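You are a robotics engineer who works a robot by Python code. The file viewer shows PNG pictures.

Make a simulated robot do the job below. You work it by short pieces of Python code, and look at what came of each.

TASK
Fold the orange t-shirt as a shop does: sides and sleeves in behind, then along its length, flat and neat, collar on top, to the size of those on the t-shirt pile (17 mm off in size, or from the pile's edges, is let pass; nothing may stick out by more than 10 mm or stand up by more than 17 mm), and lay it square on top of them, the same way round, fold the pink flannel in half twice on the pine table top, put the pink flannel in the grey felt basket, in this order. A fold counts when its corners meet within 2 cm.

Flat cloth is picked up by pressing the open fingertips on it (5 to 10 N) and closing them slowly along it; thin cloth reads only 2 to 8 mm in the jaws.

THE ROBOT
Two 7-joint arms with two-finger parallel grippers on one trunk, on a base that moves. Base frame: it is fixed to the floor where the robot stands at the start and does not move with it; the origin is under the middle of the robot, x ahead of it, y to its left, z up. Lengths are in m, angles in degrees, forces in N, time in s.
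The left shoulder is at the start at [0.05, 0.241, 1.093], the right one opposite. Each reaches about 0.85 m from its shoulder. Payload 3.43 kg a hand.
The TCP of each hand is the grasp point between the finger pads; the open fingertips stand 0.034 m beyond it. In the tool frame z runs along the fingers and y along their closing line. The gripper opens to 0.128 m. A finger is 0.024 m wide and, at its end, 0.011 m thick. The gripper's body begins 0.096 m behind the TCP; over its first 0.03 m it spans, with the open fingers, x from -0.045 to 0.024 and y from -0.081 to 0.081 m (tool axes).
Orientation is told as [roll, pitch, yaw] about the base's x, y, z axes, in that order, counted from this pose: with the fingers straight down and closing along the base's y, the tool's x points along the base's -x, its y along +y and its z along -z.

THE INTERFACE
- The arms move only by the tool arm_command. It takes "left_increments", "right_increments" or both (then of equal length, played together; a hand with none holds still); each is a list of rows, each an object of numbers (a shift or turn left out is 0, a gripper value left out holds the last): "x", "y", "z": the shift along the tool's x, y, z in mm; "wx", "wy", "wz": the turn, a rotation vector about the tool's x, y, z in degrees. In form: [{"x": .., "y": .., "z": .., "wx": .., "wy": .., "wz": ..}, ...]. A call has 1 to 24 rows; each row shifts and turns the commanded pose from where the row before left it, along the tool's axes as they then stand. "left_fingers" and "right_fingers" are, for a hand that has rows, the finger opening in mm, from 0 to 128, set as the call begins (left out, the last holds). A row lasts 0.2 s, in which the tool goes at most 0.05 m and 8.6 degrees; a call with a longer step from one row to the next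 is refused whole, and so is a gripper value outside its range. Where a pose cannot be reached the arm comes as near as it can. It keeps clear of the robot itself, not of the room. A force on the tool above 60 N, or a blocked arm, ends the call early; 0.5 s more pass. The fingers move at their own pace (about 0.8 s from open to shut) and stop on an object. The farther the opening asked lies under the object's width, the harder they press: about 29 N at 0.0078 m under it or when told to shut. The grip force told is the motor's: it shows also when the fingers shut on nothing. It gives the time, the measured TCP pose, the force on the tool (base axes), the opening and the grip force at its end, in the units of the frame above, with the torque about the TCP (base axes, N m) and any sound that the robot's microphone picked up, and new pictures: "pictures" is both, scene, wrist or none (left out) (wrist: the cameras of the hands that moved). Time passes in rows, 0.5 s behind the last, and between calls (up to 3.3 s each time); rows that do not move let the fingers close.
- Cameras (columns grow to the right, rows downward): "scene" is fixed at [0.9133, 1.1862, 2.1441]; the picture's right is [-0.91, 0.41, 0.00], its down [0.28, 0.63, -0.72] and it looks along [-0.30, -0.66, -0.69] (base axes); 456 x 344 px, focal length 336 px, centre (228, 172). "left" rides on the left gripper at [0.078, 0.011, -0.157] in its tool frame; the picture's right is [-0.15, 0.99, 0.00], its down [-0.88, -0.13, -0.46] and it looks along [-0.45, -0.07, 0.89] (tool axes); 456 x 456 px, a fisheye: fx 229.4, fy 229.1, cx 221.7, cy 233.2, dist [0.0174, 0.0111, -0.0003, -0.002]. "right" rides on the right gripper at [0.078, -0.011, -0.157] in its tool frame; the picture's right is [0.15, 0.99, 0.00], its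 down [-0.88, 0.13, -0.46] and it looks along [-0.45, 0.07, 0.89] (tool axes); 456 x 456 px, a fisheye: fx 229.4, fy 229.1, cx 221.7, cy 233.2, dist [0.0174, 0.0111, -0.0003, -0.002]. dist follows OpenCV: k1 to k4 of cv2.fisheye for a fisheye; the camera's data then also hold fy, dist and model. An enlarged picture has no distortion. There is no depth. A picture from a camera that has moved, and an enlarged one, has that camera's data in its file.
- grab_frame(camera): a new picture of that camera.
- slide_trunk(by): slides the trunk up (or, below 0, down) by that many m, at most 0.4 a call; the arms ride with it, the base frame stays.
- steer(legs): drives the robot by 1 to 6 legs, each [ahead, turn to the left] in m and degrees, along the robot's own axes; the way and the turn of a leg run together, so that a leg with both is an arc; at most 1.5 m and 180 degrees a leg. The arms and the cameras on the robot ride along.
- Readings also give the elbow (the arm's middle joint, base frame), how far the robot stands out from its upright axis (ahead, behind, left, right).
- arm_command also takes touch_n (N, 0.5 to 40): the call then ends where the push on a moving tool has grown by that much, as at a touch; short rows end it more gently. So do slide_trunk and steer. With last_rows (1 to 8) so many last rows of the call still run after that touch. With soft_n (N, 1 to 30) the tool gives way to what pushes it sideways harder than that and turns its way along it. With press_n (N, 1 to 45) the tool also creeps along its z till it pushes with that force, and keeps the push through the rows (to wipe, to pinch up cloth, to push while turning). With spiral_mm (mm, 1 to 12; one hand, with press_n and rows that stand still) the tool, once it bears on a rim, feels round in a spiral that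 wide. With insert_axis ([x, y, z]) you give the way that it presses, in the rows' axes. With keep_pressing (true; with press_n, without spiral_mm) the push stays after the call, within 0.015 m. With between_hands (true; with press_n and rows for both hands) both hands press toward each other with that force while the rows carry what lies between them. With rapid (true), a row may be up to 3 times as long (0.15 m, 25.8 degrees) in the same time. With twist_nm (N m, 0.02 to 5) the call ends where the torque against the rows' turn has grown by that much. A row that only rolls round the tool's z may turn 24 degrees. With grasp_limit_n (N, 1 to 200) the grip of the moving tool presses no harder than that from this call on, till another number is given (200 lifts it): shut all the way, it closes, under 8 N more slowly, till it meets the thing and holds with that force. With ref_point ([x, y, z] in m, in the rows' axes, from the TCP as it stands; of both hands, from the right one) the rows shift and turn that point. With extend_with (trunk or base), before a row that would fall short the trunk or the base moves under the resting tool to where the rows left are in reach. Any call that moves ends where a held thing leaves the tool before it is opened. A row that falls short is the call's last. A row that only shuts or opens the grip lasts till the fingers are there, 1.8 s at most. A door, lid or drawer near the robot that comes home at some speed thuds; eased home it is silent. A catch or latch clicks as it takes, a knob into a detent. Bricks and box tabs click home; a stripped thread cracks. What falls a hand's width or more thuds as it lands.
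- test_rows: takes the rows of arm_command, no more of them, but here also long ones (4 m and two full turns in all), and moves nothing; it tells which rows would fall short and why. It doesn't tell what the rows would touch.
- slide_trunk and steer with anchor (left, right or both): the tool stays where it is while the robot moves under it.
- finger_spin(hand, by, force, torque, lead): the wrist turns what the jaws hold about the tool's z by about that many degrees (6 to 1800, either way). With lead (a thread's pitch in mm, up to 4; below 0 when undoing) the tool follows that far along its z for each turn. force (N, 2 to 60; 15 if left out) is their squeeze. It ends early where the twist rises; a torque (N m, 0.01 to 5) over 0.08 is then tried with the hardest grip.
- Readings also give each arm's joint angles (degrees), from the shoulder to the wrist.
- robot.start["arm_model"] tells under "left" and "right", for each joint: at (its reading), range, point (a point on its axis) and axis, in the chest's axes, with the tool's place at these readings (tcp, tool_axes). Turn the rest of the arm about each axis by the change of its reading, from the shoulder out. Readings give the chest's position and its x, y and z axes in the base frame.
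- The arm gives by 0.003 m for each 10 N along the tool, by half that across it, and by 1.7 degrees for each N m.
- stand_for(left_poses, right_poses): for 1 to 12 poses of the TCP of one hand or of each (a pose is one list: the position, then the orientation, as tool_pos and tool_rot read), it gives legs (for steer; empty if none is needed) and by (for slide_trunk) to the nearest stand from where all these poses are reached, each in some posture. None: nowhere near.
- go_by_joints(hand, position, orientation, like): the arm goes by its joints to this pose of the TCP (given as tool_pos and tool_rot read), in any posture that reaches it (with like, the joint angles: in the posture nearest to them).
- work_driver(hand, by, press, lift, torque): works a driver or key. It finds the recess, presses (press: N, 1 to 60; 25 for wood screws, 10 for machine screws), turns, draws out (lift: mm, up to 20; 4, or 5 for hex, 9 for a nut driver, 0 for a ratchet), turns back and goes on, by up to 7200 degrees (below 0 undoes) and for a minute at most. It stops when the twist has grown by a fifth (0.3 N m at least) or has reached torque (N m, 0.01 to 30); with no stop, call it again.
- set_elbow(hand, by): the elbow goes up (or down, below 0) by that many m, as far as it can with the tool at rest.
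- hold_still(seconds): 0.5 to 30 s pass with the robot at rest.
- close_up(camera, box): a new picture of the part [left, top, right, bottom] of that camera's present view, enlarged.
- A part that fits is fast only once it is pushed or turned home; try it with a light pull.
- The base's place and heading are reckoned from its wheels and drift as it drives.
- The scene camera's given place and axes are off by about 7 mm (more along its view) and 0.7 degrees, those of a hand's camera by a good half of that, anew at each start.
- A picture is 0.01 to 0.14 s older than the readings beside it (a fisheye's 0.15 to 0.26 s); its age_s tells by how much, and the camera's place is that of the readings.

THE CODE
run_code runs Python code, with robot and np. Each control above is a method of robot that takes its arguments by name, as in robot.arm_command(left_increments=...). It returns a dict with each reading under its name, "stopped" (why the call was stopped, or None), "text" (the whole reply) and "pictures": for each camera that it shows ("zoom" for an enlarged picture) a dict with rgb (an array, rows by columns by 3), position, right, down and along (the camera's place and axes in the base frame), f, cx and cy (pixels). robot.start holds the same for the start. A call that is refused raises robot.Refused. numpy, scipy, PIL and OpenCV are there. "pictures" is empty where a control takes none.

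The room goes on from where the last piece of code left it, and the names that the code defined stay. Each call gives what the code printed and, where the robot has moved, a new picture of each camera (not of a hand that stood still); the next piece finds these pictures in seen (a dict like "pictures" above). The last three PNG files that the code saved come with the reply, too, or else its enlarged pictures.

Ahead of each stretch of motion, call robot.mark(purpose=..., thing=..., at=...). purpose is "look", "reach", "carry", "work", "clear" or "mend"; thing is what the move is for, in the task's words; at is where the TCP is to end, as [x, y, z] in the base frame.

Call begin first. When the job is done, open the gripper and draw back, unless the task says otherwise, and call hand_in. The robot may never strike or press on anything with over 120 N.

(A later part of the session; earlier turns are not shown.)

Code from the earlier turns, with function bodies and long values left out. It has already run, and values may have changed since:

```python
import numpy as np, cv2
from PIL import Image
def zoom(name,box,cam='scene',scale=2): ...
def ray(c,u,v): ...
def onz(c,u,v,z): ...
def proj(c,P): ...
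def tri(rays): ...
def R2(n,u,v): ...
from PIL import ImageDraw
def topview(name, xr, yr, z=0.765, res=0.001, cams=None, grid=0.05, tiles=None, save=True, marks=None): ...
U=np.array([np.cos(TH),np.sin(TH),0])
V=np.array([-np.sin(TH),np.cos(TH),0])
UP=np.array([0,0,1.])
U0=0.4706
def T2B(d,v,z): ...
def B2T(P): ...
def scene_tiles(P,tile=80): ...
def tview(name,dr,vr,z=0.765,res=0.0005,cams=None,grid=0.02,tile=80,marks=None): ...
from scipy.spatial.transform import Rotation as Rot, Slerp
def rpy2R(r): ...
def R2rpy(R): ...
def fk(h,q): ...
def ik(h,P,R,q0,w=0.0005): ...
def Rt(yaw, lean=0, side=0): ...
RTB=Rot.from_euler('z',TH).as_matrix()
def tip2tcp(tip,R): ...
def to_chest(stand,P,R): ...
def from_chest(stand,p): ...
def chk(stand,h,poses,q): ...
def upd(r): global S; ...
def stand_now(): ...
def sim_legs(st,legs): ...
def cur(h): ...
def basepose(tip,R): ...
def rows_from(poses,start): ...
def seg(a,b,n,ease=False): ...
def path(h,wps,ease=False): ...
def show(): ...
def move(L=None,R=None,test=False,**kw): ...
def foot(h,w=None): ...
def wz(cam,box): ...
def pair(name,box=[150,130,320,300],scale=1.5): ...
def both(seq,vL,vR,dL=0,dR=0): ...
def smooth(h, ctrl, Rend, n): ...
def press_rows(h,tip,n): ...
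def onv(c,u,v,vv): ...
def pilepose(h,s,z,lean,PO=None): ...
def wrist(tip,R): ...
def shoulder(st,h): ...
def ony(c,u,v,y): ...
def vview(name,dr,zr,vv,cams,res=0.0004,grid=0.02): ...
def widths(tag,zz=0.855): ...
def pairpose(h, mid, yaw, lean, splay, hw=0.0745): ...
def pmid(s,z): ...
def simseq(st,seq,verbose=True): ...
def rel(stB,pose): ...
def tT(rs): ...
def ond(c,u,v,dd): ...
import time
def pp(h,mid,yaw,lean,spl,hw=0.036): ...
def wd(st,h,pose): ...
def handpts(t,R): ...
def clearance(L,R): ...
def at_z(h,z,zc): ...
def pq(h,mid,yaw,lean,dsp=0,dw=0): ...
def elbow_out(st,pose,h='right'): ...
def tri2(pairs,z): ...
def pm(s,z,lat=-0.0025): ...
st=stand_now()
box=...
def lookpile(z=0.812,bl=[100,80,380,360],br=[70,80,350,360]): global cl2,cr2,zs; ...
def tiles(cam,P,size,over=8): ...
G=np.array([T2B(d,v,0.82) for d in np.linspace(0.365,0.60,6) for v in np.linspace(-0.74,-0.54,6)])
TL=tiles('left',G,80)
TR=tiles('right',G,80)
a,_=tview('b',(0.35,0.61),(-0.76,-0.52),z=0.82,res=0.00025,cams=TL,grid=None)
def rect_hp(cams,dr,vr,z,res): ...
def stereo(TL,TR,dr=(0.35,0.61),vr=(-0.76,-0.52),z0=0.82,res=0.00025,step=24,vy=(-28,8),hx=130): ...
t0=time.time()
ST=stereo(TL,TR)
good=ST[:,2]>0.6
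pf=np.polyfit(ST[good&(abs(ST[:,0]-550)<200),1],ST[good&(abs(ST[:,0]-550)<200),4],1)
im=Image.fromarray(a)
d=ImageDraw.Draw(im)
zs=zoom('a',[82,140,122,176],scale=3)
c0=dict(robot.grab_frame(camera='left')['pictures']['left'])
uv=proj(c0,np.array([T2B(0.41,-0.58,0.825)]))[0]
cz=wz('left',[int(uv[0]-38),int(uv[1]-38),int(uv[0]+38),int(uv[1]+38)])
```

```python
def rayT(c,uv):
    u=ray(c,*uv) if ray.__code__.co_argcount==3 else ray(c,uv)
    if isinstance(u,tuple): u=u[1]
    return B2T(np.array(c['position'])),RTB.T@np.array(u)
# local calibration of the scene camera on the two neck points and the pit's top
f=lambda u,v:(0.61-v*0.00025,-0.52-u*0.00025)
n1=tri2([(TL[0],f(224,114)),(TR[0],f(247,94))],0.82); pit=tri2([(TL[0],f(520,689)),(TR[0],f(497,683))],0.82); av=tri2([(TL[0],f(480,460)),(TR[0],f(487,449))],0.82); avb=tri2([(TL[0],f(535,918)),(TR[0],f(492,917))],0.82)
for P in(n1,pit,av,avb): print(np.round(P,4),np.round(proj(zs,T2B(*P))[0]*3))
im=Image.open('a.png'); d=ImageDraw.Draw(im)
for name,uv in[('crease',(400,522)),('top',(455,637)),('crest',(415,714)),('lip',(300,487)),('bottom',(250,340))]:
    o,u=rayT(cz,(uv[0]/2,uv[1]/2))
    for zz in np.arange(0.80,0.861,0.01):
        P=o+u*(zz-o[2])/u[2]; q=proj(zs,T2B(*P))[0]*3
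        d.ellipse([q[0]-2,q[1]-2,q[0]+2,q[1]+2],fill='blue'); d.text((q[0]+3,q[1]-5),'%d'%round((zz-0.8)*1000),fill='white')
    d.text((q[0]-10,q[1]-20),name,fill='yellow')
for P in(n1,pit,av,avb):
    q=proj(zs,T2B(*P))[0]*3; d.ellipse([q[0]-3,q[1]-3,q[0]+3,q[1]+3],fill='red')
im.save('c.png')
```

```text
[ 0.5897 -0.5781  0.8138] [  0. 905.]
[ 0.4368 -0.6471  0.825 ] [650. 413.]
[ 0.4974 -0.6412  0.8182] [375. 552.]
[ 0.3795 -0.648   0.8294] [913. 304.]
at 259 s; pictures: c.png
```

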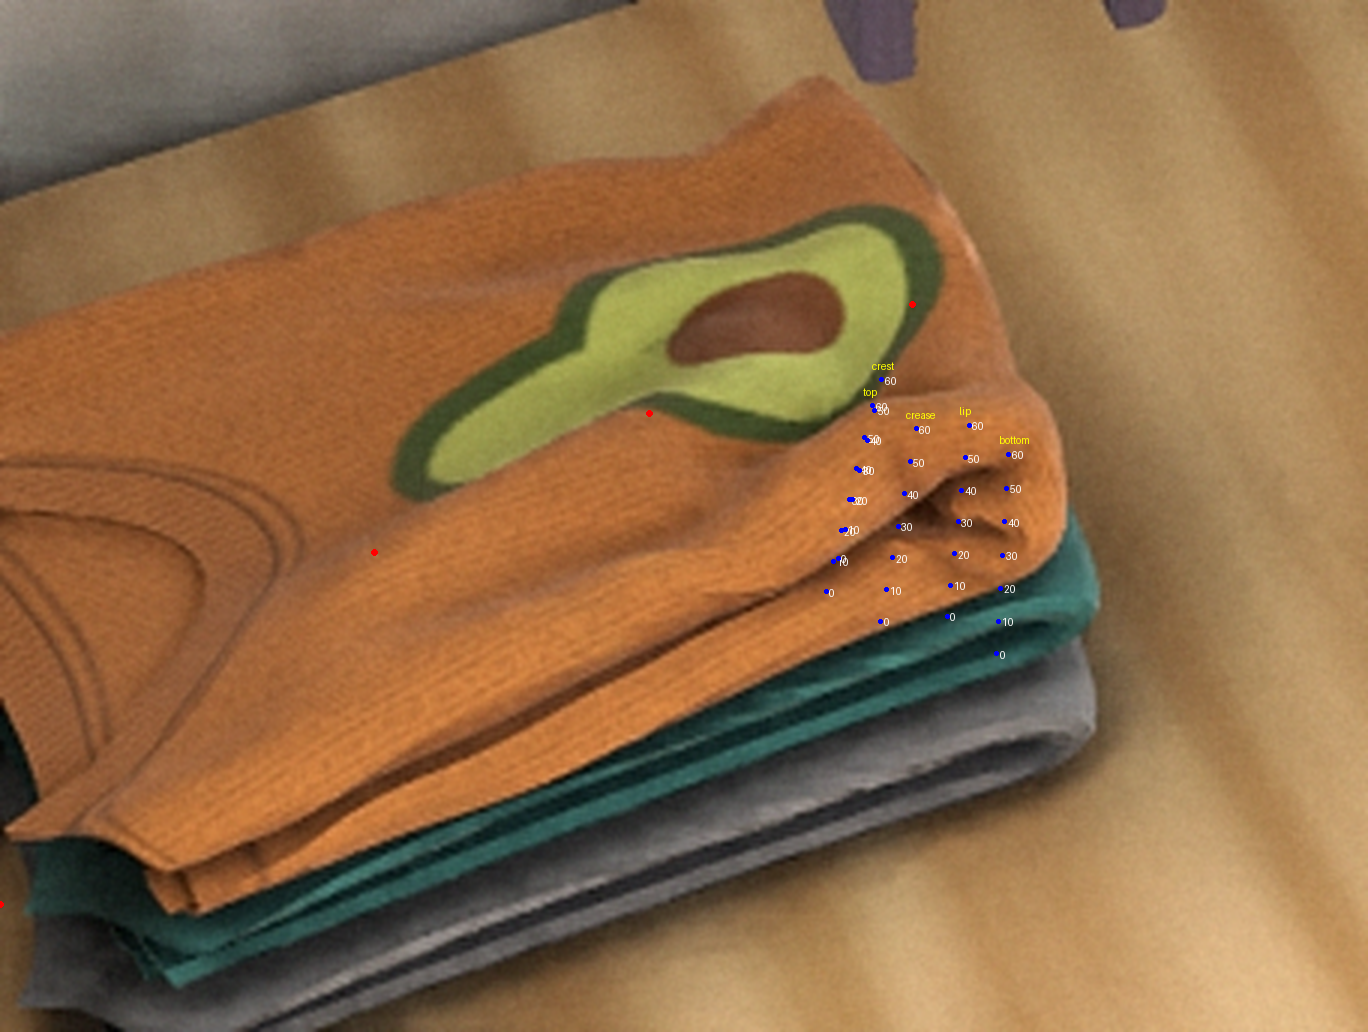

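View /workdir/runs/start0/p23.png

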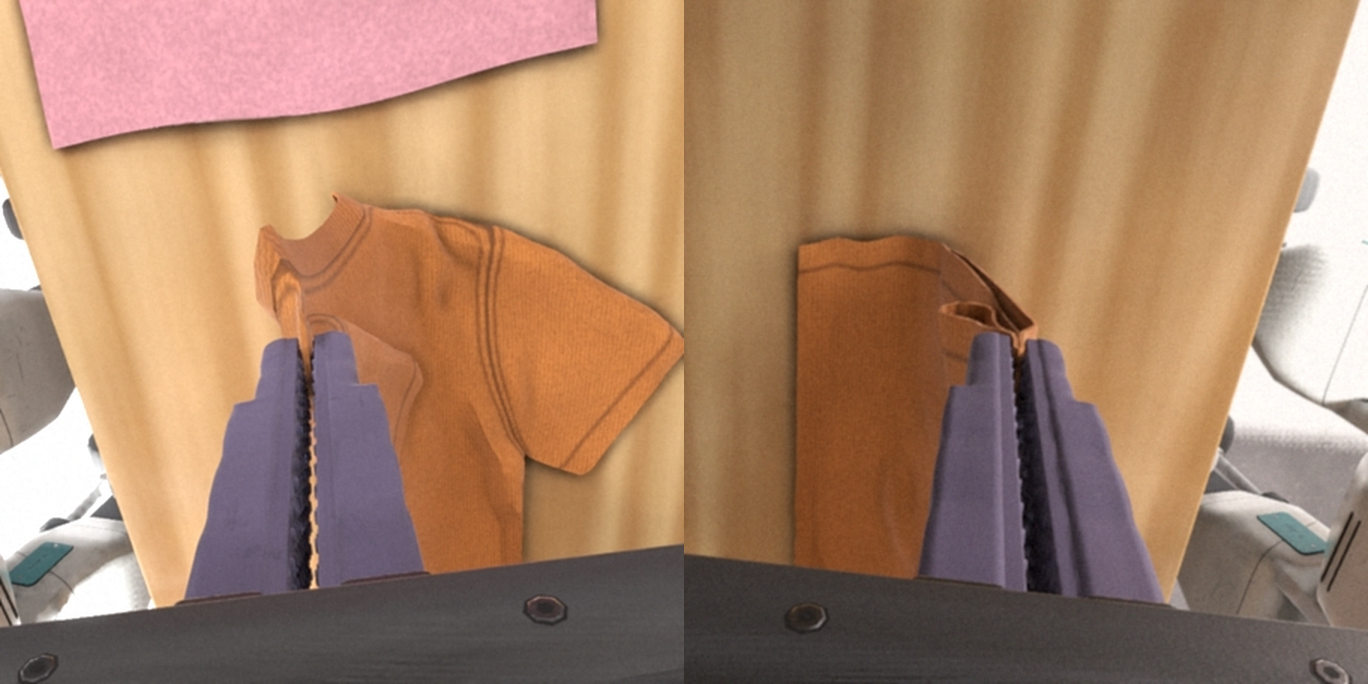

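View /workdir/runs/start0/p24.png

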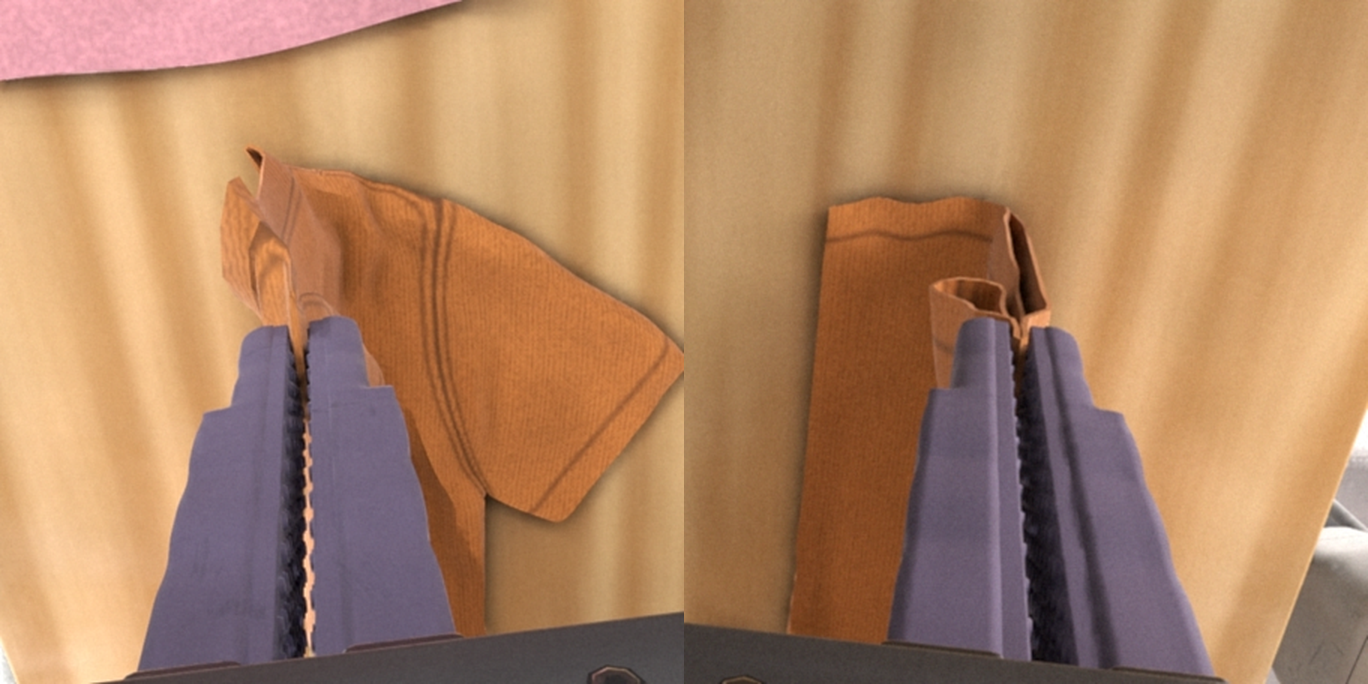

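View /workdir/runs/start0/sh.png

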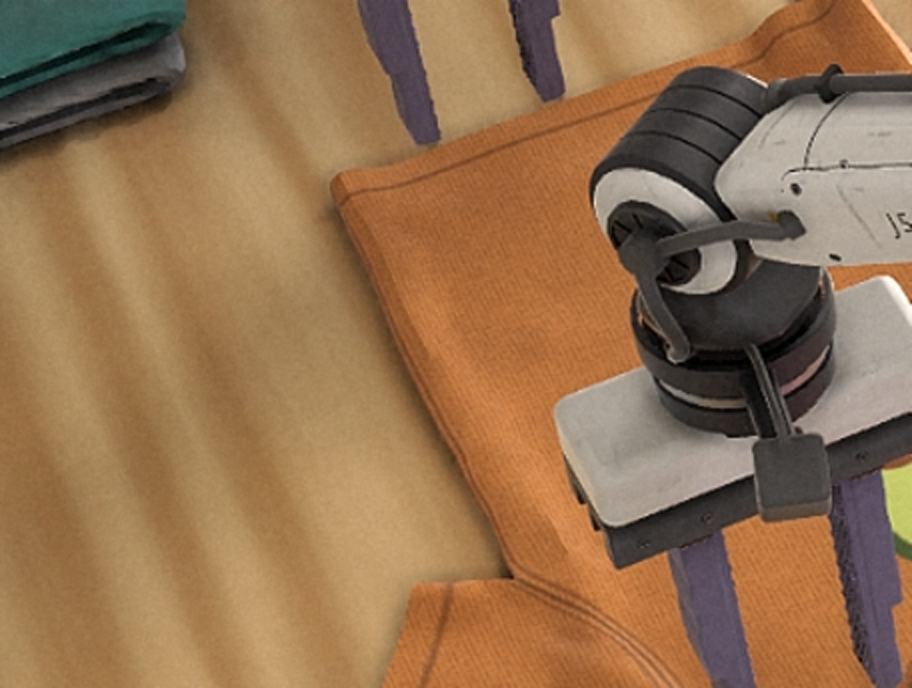

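```python
_hp=handpts
def handpts(t,R,w=0.128):
    P=_hp(t,R); ex=np.array([[x,y,-b] for x in(-0.068,-0.05) for y in(-0.025,0,0.025) for b in np.linspace(0.175,0.235,5)]+[[x,y,-b] for x in(-.012,.012) for y in(-0.081,0.081) for b in np.linspace(0,0.13,10)])
    return np.vstack([P,t+ex@R.T])
Rpat=Rot.from_euler('z',-6,degrees=True).as_matrix()@Rt(-90,86)
def patpose(z0):
    low=Rpat[:,1]*np.sign(-Rpat[2,1]); return np.array([0.518,-0.602,z0])-low*0.075,Rpat
hov=patpose(0.862); print(hov[0],wd(st,'left',patpose(0.814)))
L=smooth('left',[(0.37,-0.59,0.94),(0.47,-0.58,0.965),hov[0]],Rpat,16)
tR,RR=cur('right'); R=smooth('right',[tR+[0,-0.008,0.03],tR+[0.0,-0.012,0.06]],RR,16)
print(clearance(L,R)); print([round(float(handpts(*p)[:,2].min()),3) for p in L]); print([round(wd(st,'left',p),3) for p in L]); print(elbow_out(st,R[-1]))
L2=seg(hov,patpose(0.814),4); r=move(L+L2,R+[R[-1]]*4,test=True)
print(max(np.linalg.norm([w['wx'],w['wy'],w['wz']]) for w in rows_from(L,cur('left'))))
```

```text
[ 0.52320308 -0.60254687  0.9368173 ] 0.5986044409969455
[0.011, 0.006, 0.008, 0.01, 0.01, 0.02, 0.029, 0.03, 0.032, 0.041, 0.046, 0.045, 0.042, 0.038, 0.037, 0.035]
[0.888, 0.887, 0.886, 0.884, 0.882, 0.88, 0.878, 0.875, 0.873, 0.871, 0.869, 0.867, 0.865, 0.862, 0.859, 0.856]
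[np.float64(0.544), np.float64(0.531), np.float64(0.518), np.float64(0.506), np.float64(0.496), np.float64(0.489), np.float64(0.486), np.float64(0.488), np.float64(0.496), np.float64(0.509), np.float64(0.526), np.float64(0.546), np.float64(0.555), np.float64(0.564), np.float64(0.571), np.float64(0.577)]
(0.531, -0.824)
left hand would fall short: row 18, 19, 20 (row 18: the arm would meet the robot's body; short by 0.005 m and 0.0 degrees; the last pose is in reach with the trunk moved by -0.1 m; with extend_with the robot looks for a place from which the rows are in reach)
7.823849320904381
at 259 s; pictures: scene
```

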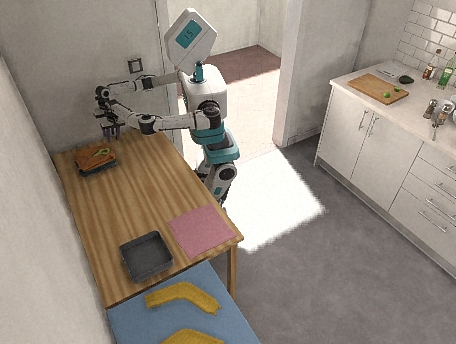

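```python
Rpat=Rot.from_euler('z',-6,degrees=True).as_matrix()@Rt(90,86)
hov=patpose(0.860); print(hov[0],elbow_out(st,patpose(0.814)))
Lend=(np.array([0.32,-0.475,0.915]),Rt(-90,3,-14))
L=smooth('left',[(0.345,-0.53,0.915),(0.325,-0.48,0.915),Lend[0]],Lend[1],9); L+=[L[-1]]*7
R=smooth('right',[(0.40,-0.685,0.935),(0.49,-0.63,0.96),hov[0]],Rpat,16)
print(clearance(L,R)); print([round(float(handpts(*p)[:,2].min()),3) for p in R]); print([elbow_out(st,p) for p in R])
R2=seg(hov,patpose(0.814),4); r=move(L+[L[-1]]*4,R+R2,test=True)
```

```text
[ 0.52320308 -0.60254687  0.9348173 ] (0.535, -0.745)
[0.01, 0.032, 0.053, 0.072, 0.086, 0.093, 0.091, 0.085, 0.079, 0.066, 0.064, 0.047, 0.04, 0.034, 0.029, 0.026]
[0.89, 0.888, 0.886, 0.883, 0.881, 0.878, 0.875, 0.873, 0.87, 0.868, 0.865, 0.863, 0.862, 0.859, 0.857, 0.854]
[(0.516, -0.83), (0.501, -0.84), (0.484, -0.848), (0.467, -0.856), (0.451, -0.861), (0.438, -0.863), (0.429, -0.861), (0.426, -0.855), (0.431, -0.846), (0.443, -0.832), (0.461, -0.814), (0.483, -0.794), (0.492, -0.784), (0.5, -0.776), (0.507, -0.769), (0.511, -0.764)]
every row is in reach
at 259 s; pictures: scene
```

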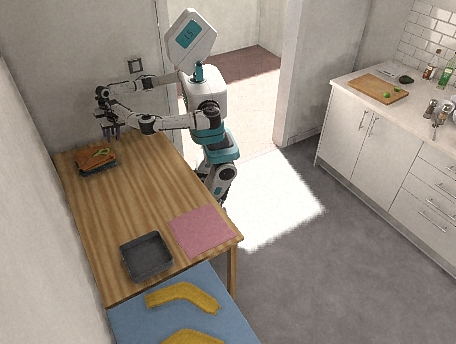

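```python
def wpath(h,end,n,bz=0.02,bd=0.02,fv=0.7):
    t0,R0_=cur(h); t1,R1=end; w0=wrist(t0,R0_); w1=wrist(t1,R1); sl=Slerp([0,1],Rot.from_matrix([R0_,R1])); out=[]
    for i in range(1,n+1):
        s=i/n; s=0.5*s+0.5*(0.5-0.5*np.cos(np.pi*s)); Rm=sl(s).as_matrix()
        w=w0*(1-s)+w1*s; w[1]=w0[1]+(w1[1]-w0[1])*s**fv; w[0]+=bd*np.sin(np.pi*s)
        t=w+Rm[:,2]*0.27; t[2]=t0[2]*(1-s)+t1[2]*s+bz*np.sin(np.pi*s); out.append((t,Rm))
    return out
Lend=(np.array([0.32,-0.455,0.915]),Rt(-90,3,-14))
L=smooth('left',[(0.345,-0.53,0.915),(0.325,-0.47,0.915),Lend[0]],Lend[1],8); L+=[L[-1]]*8
R=wpath('right',hov,16,bd=0.035,fv=0.9)
print(clearance(L,R)); print([round(float(handpts(*p)[:,2].min()),3) for p in R]); print([elbow_out(st,p) for p in R]); print([round(p[0][0],3) for p in R])
r=move(L,R,test=True)
```

```text
[0.011, 0.031, 0.053, 0.076, 0.091, 0.098, 0.098, 0.094, 0.085, 0.078, 0.073, 0.066, 0.064, 0.061, 0.052, 0.045]
[0.891, 0.89, 0.89, 0.889, 0.887, 0.885, 0.883, 0.88, 0.876, 0.872, 0.868, 0.864, 0.86, 0.858, 0.856, 0.854]
[(0.529, -0.817), (0.529, -0.813), (0.53, -0.809), (0.53, -0.804), (0.53, -0.799), (0.529, -0.795), (0.527, -0.791), (0.524, -0.788), (0.521, -0.785), (0.517, -0.783), (0.513, -0.781), (0.511, -0.778), (0.509, -0.775), (0.509, -0.771), (0.51, -0.767), (0.511, -0.764)]
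[np.float64(0.378), np.float64(0.396), np.float64(0.417), np.float64(0.44), np.float64(0.464), np.float64(0.486), np.float64(0.507), np.float64(0.524), np.float64(0.536), np.float64(0.543), np.float64(0.545), np.float64(0.544), np.float64(0.54), np.float64(0.535), np.float64(0.529), np.float64(0.523)]
every row is in reach
at 259 s; pictures: scene
```

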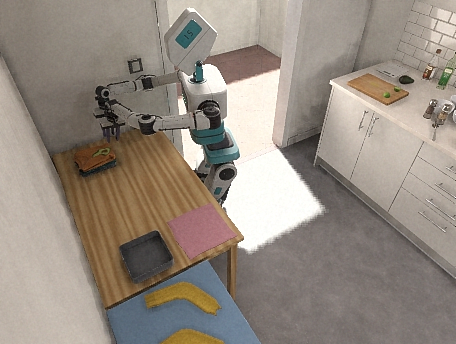

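```python
robot.mark(purpose='work',thing='orange t-shirt',at=basepose(*patpose(0.814))[0])
r=move(L,R,right_fingers=128)
zs=zoom('a',[70,125,140,180],scale=2)
cl2=wz('left',[120,120,380,380]); Image.fromarray(cl2['rgb']).resize((912,912),Image.LANCZOS).save('b.png')
```

```text
["left joints allow a turn about the tool's z of: [160.0, -180.0]", "right joints allow a turn about the tool's z of: [120.0, -230.0]", 'stops so far: 1']
left tip [ 0.3208 -0.4552  0.9145] rpy [  3.2 -13.9 -90.1] w 0.0403 gf 0.2 F [0.9, -1.2, 2.2] q [90.0, 29.5, -93.1, 95.2, 88.6, -72.7, -8.5] elb [ 0.24  -0.098  1.193]
right tip [ 0.5237 -0.6026  0.9337] rpy [-85.5   0.   84.2] w 0.128 gf 0.0 F [1.4, -0.9, -1.2] q [38.2, 10.6, -52.8, 74.1, -43.7, -35.7, -10.1] elb [-0.012 -0.712  0.96 ]
stand [ -0.177  -0.377 -15.4     1.194] clock 262.4
a 2104.8 997.3 294.0 (344, 456, 3)
at 262 s; pictures: scene, right, left, a.png, b.png
```

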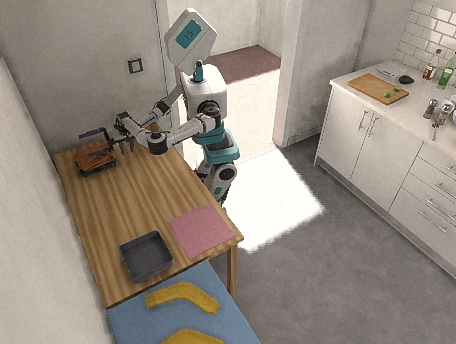

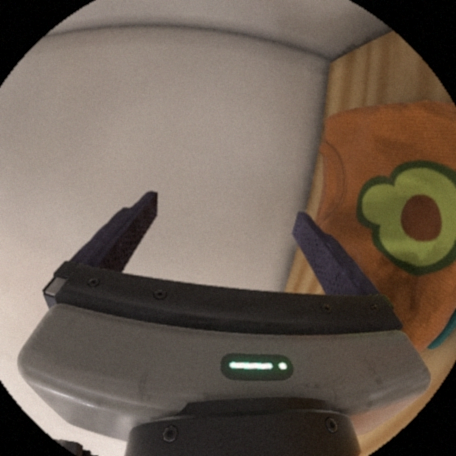

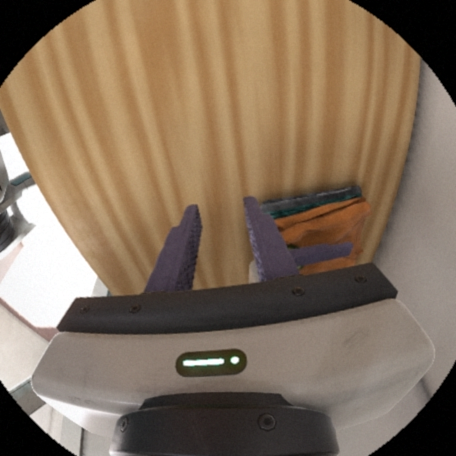

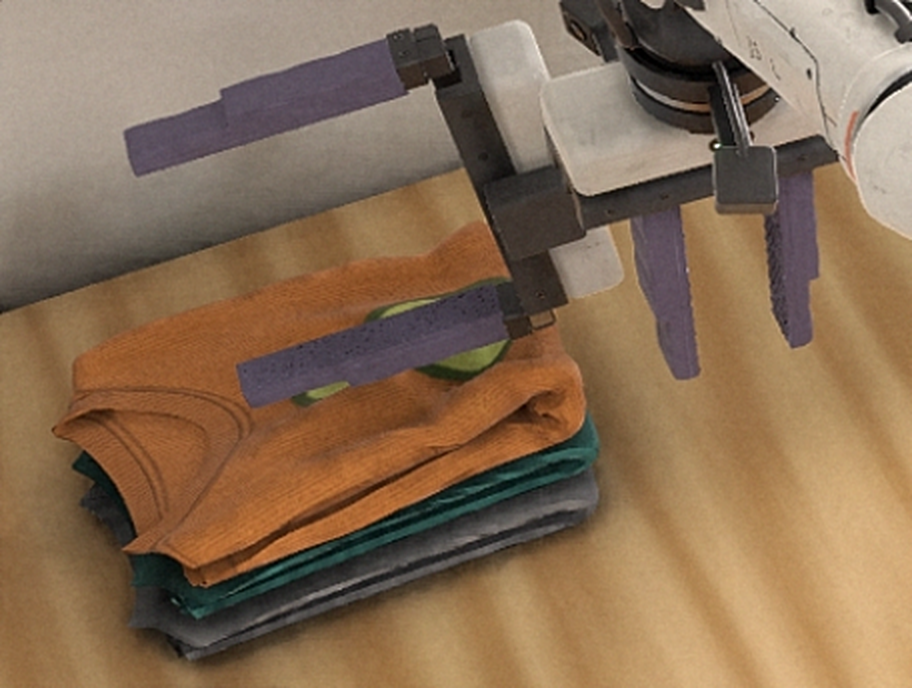

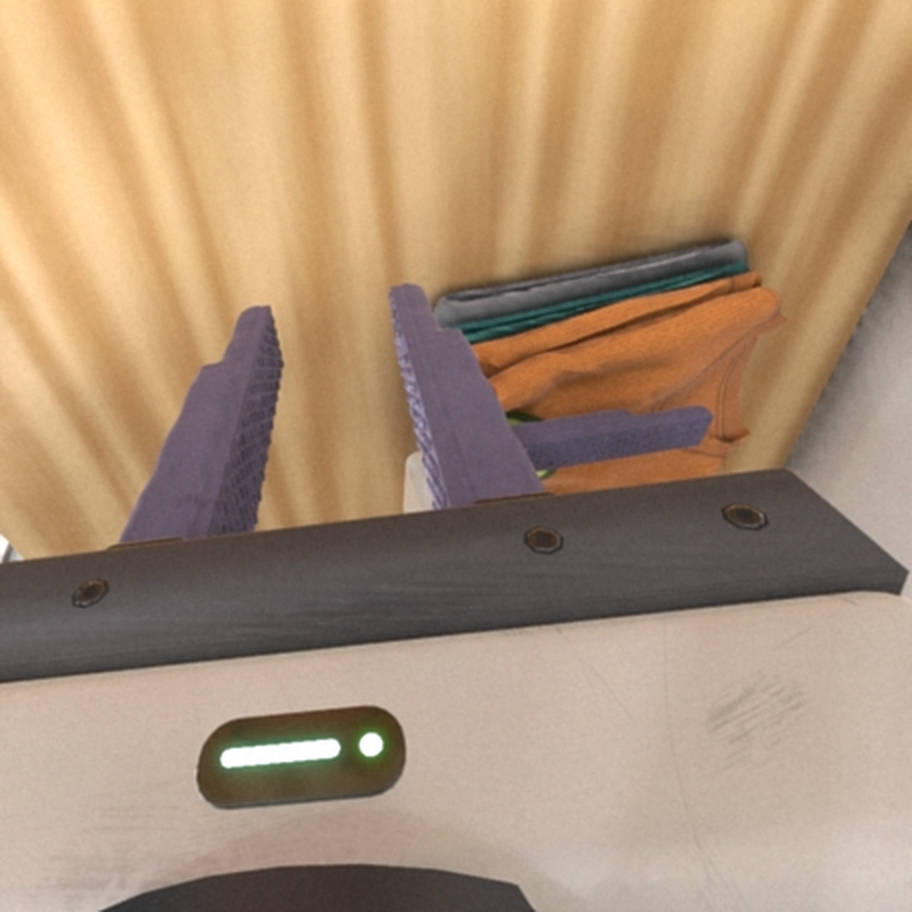

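```python
R=seg(cur('right'),patpose(0.811),10)
r=move(None,R,touch_n=6)
t,Rm=cur('right'); print('finger back z',t[2]-0.075*abs(Rm[2,1]))
zs=zoom('a',[70,130,135,180],scale=2)
cl2=wz('left',[250,150,390,290]); Image.fromarray(cl2['rgb']).resize((912,912),Image.LANCZOS).save('b.png')
```

```text
STOPPED stopped in row 10 (right hand): the force on the tool changed by as much as was asked; the commanded pose now lies on the row's line, as far along as the tool got
["right joints allow a turn about the tool's z of: [130.0, -230.0]", 'stops so far: 1', "stopped in row 10 (right hand): the force on the tool changed by as much as was asked; the commanded pose now lies on the row's line, as far along as the tool got"]
left tip [ 0.3204 -0.4551  0.9146] rpy [  3.2 -13.9 -90.1] w 0.0403 gf 0.0 F [0.9, -0.9, 2.4] q [89.9, 29.5, -93.1, 95.2, 88.6, -72.7, -8.5] elb [ 0.24  -0.098  1.193]
right tip [ 0.5232 -0.6023  0.8916] rpy [-86.4   0.1  83.9] w 0.1273 gf 0.0 F [0.7, -1.1, 4.4] q [35.4, 7.5, -51.5, 65.7, -59.0, -31.6, 2.6] elb [-0.018 -0.693  0.949]
stand [ -0.177  -0.377 -15.4     1.194] clock 265.2
finger back z 0.8167132349615804
a 2315.3 1091.4 289.0 (344, 456, 3)
at 265 s; pictures: scene, right, a.png, b.png
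```

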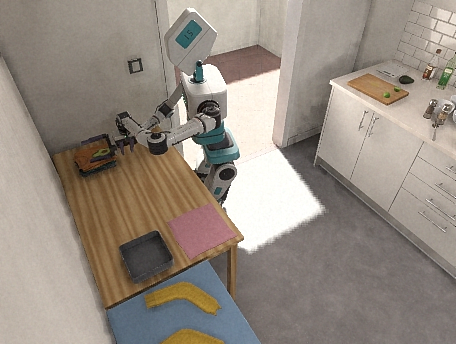

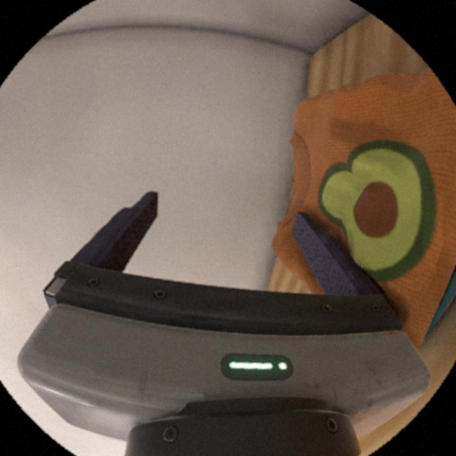

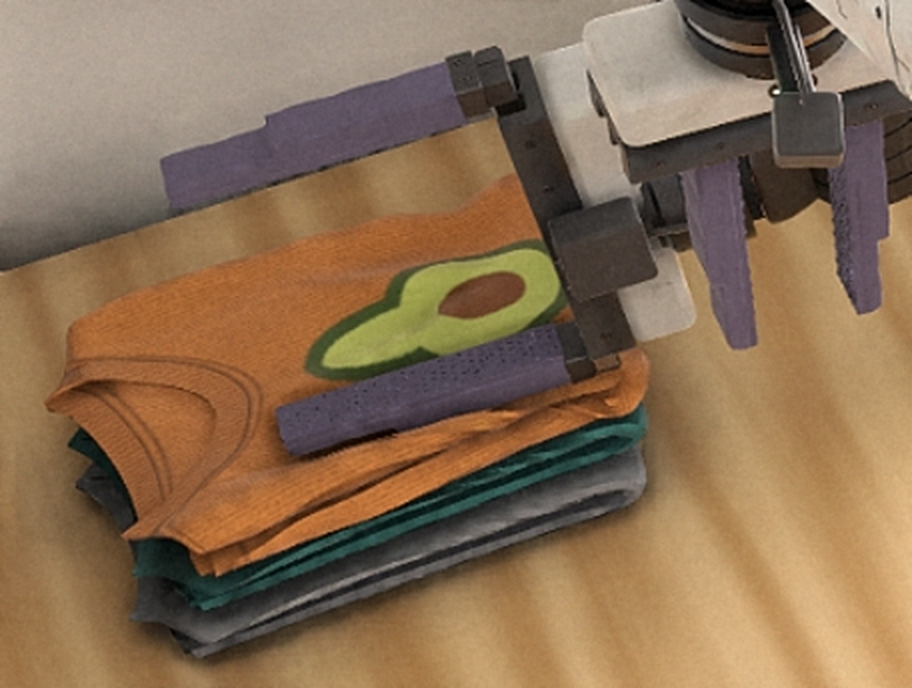

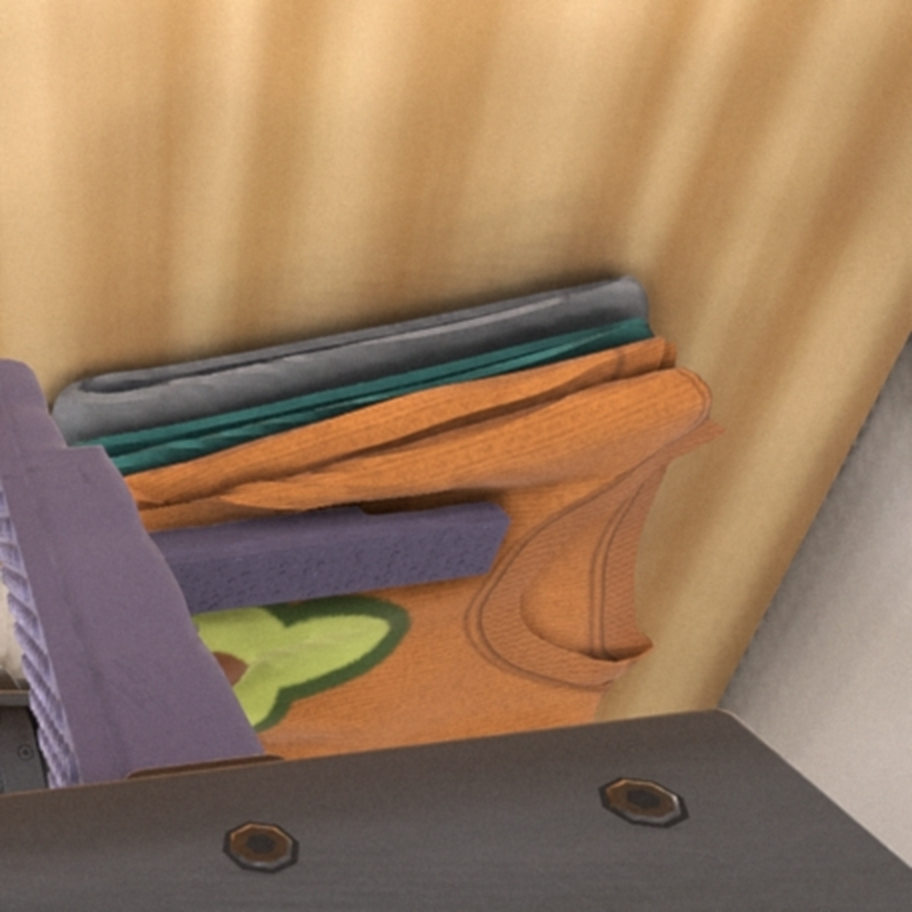

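```python
R=seg(cur('right'),patpose(0.862),4,True)
robot.mark(purpose='clear',thing='orange t-shirt',at=basepose(*R[-1])[0])
r=move(None,R)
zs=zoom('a',[82,140,122,176],scale=3)
cl2=wz('left',[250,150,390,290]); Image.fromarray(cl2['rgb']).resize((912,912),Image.LANCZOS).save('b.png')
```

```text
["right joints allow a turn about the tool's z of: [110.0, -230.0]", 'stops so far: 1']
left tip [ 0.3209 -0.4553  0.9146] rpy [  3.2 -13.9 -90.1] w 0.0403 gf 0.2 F [0.9, -1.0, 2.4] q [90.0, 29.5, -93.1, 95.2, 88.7, -72.7, -8.5] elb [ 0.24  -0.098  1.193]
right tip [ 0.5222 -0.6027  0.9344] rpy [-86.1   0.   83.9] w 0.128 gf 0.1 F [1.7, -0.8, -1.9] q [37.2, 10.0, -51.5, 74.2, -45.6, -35.3, -9.9] elb [-0.014 -0.708  0.956]
stand [ -0.177  -0.377 -15.4     1.194] clock 266.4
a 3215.6 1432.0 305.8 (344, 456, 3)
at 266 s; pictures: scene, right, a.png, b.png
```

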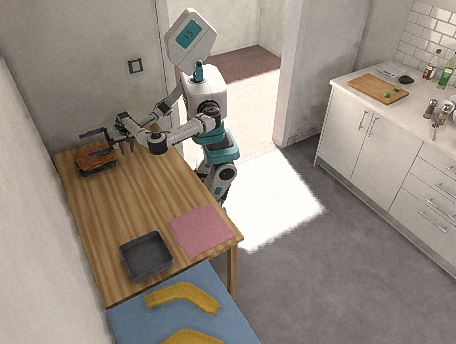

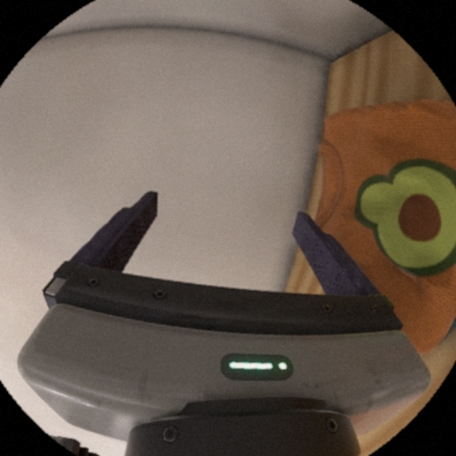

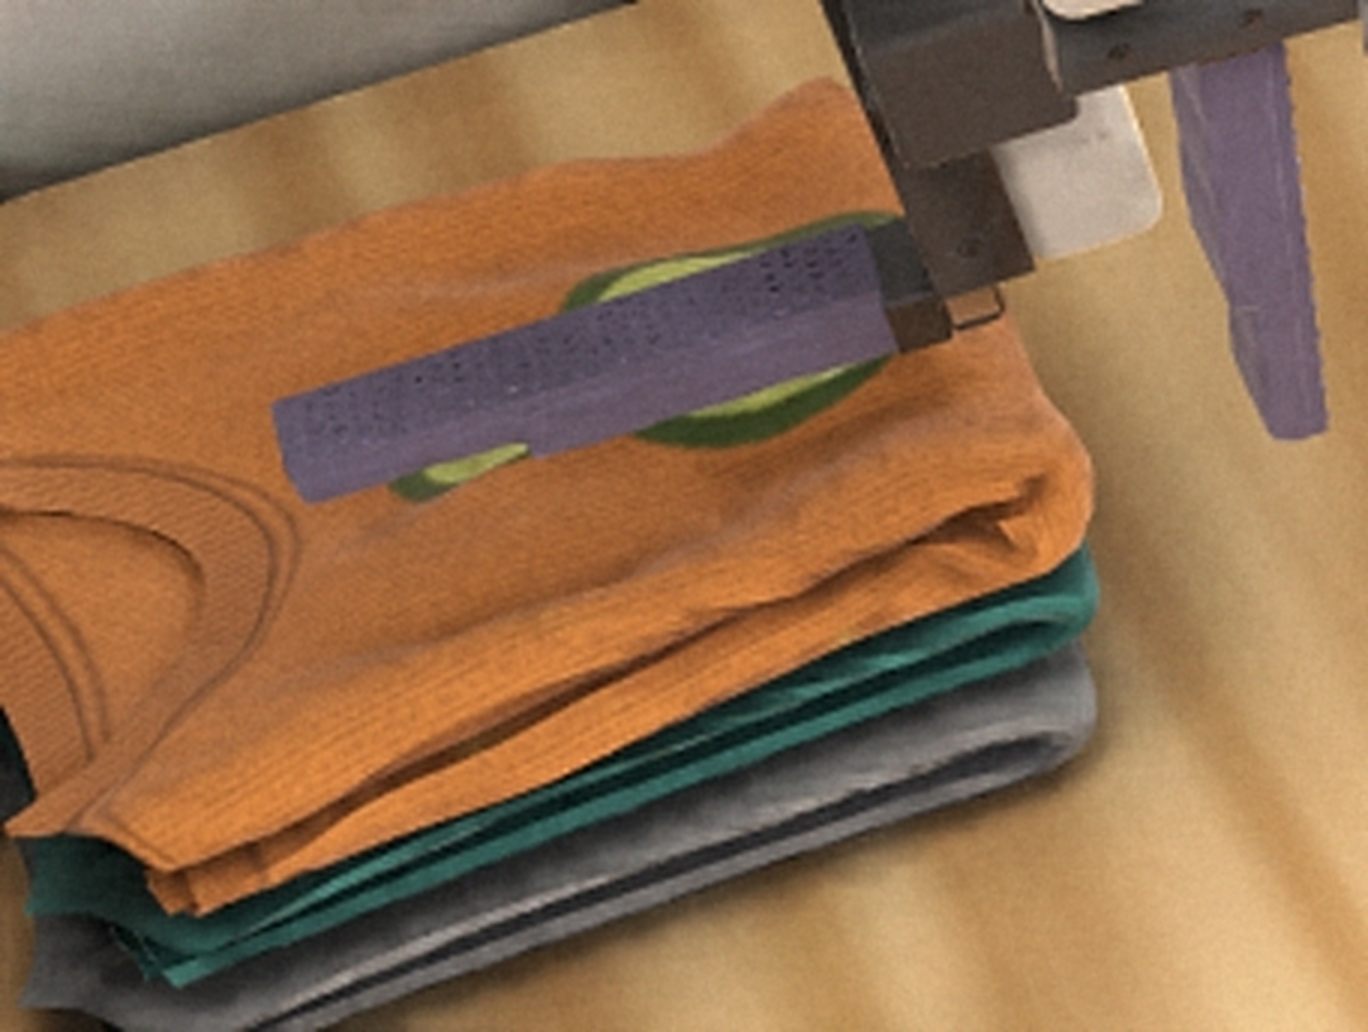

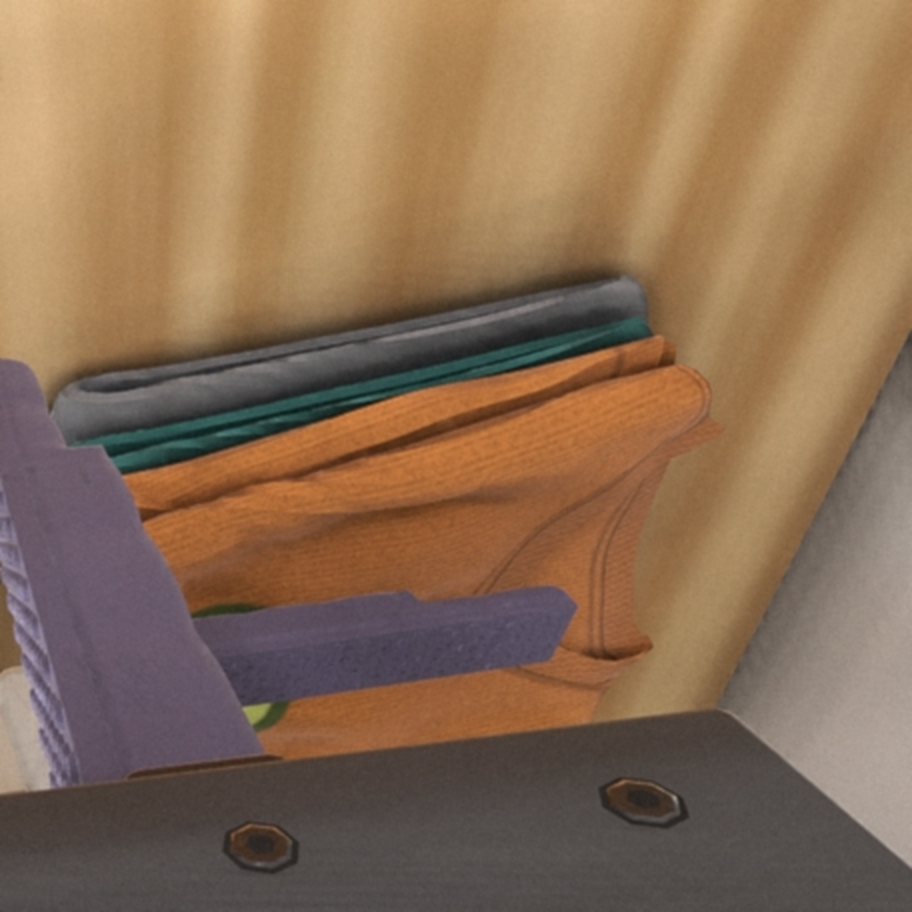

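```python
Rend=(np.array([0.315,-0.645,0.915]),Rt(90,0,6))
R=wpath('right',Rend,16,bd=0.035,fv=1.3,bz=0.025)
Lc=cur('left')
print(clearance([Lc]*16,R)); print([round(float(handpts(*p)[:,2].min()),3) for p in R]); print([elbow_out(st,p) for p in R])
r=move(None,R,test=True)
if 'every row' in r['text']:
    robot.mark(purpose='clear',thing='orange t-shirt',at=basepose(*Rend)[0])
    r=move(None,R,right_fingers=36)
    TL=tiles('left',G,80); TR=tiles('right',G,80)
    a,_=tview('b',(0.35,0.61),(-0.76,-0.52),z=0.82,res=0.00025,cams=TL,grid=None); b,_=tview('c',(0.35,0.61),(-0.76,-0.52),z=0.82,res=0.00025,cams=TR,grid=0.02,marks=box)
    zs=zoom('a',[78,138,122,176],scale=3)
```

```text
[0.049, 0.055, 0.052, 0.052, 0.054, 0.056, 0.06, 0.067, 0.074, 0.081, 0.088, 0.095, 0.101, 0.107, 0.112, 0.116]
[0.856, 0.86, 0.864, 0.869, 0.876, 0.882, 0.888, 0.894, 0.899, 0.903, 0.906, 0.909, 0.911, 0.912, 0.913, 0.914]
[(0.509, -0.767), (0.506, -0.77), (0.505, -0.773), (0.505, -0.775), (0.506, -0.777), (0.509, -0.779), (0.512, -0.781), (0.515, -0.783), (0.517, -0.785), (0.518, -0.789), (0.518, -0.793), (0.517, -0.799), (0.515, -0.804), (0.513, -0.808), (0.512, -0.813), (0.511, -0.816)]
every row is in reach
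["right joints allow a turn about the tool's z of: [240.0, -110.0]", 'stops so far: 1']
left tip [ 0.3208 -0.4553  0.9147] rpy [  3.2 -13.9 -90.1] w 0.0403 gf 0.1 F [0.4, -1.0, 2.3] q [89.9, 29.5, -93.1, 95.2, 88.6, -72.7, -8.5] elb [ 0.24  -0.098  1.193]
right tip [ 0.315  -0.6457  0.9165] rpy [ 0.  -6.1 89.8] w 0.0362 gf 0.1 F [-0.5, 0.7, -1.0] q [69.2, 21.5, -55.7, 73.9, 68.5, -105.2, -61.4] elb [ 0.049 -0.788  1.1  ]
stand [ -0.177  -0.377 -15.4     1.194] clock 270.0
a 3046.4 1386.7 307.8 (344, 456, 3)
at 270 s; pictures: scene, right, b.png, c.png, a.png
```

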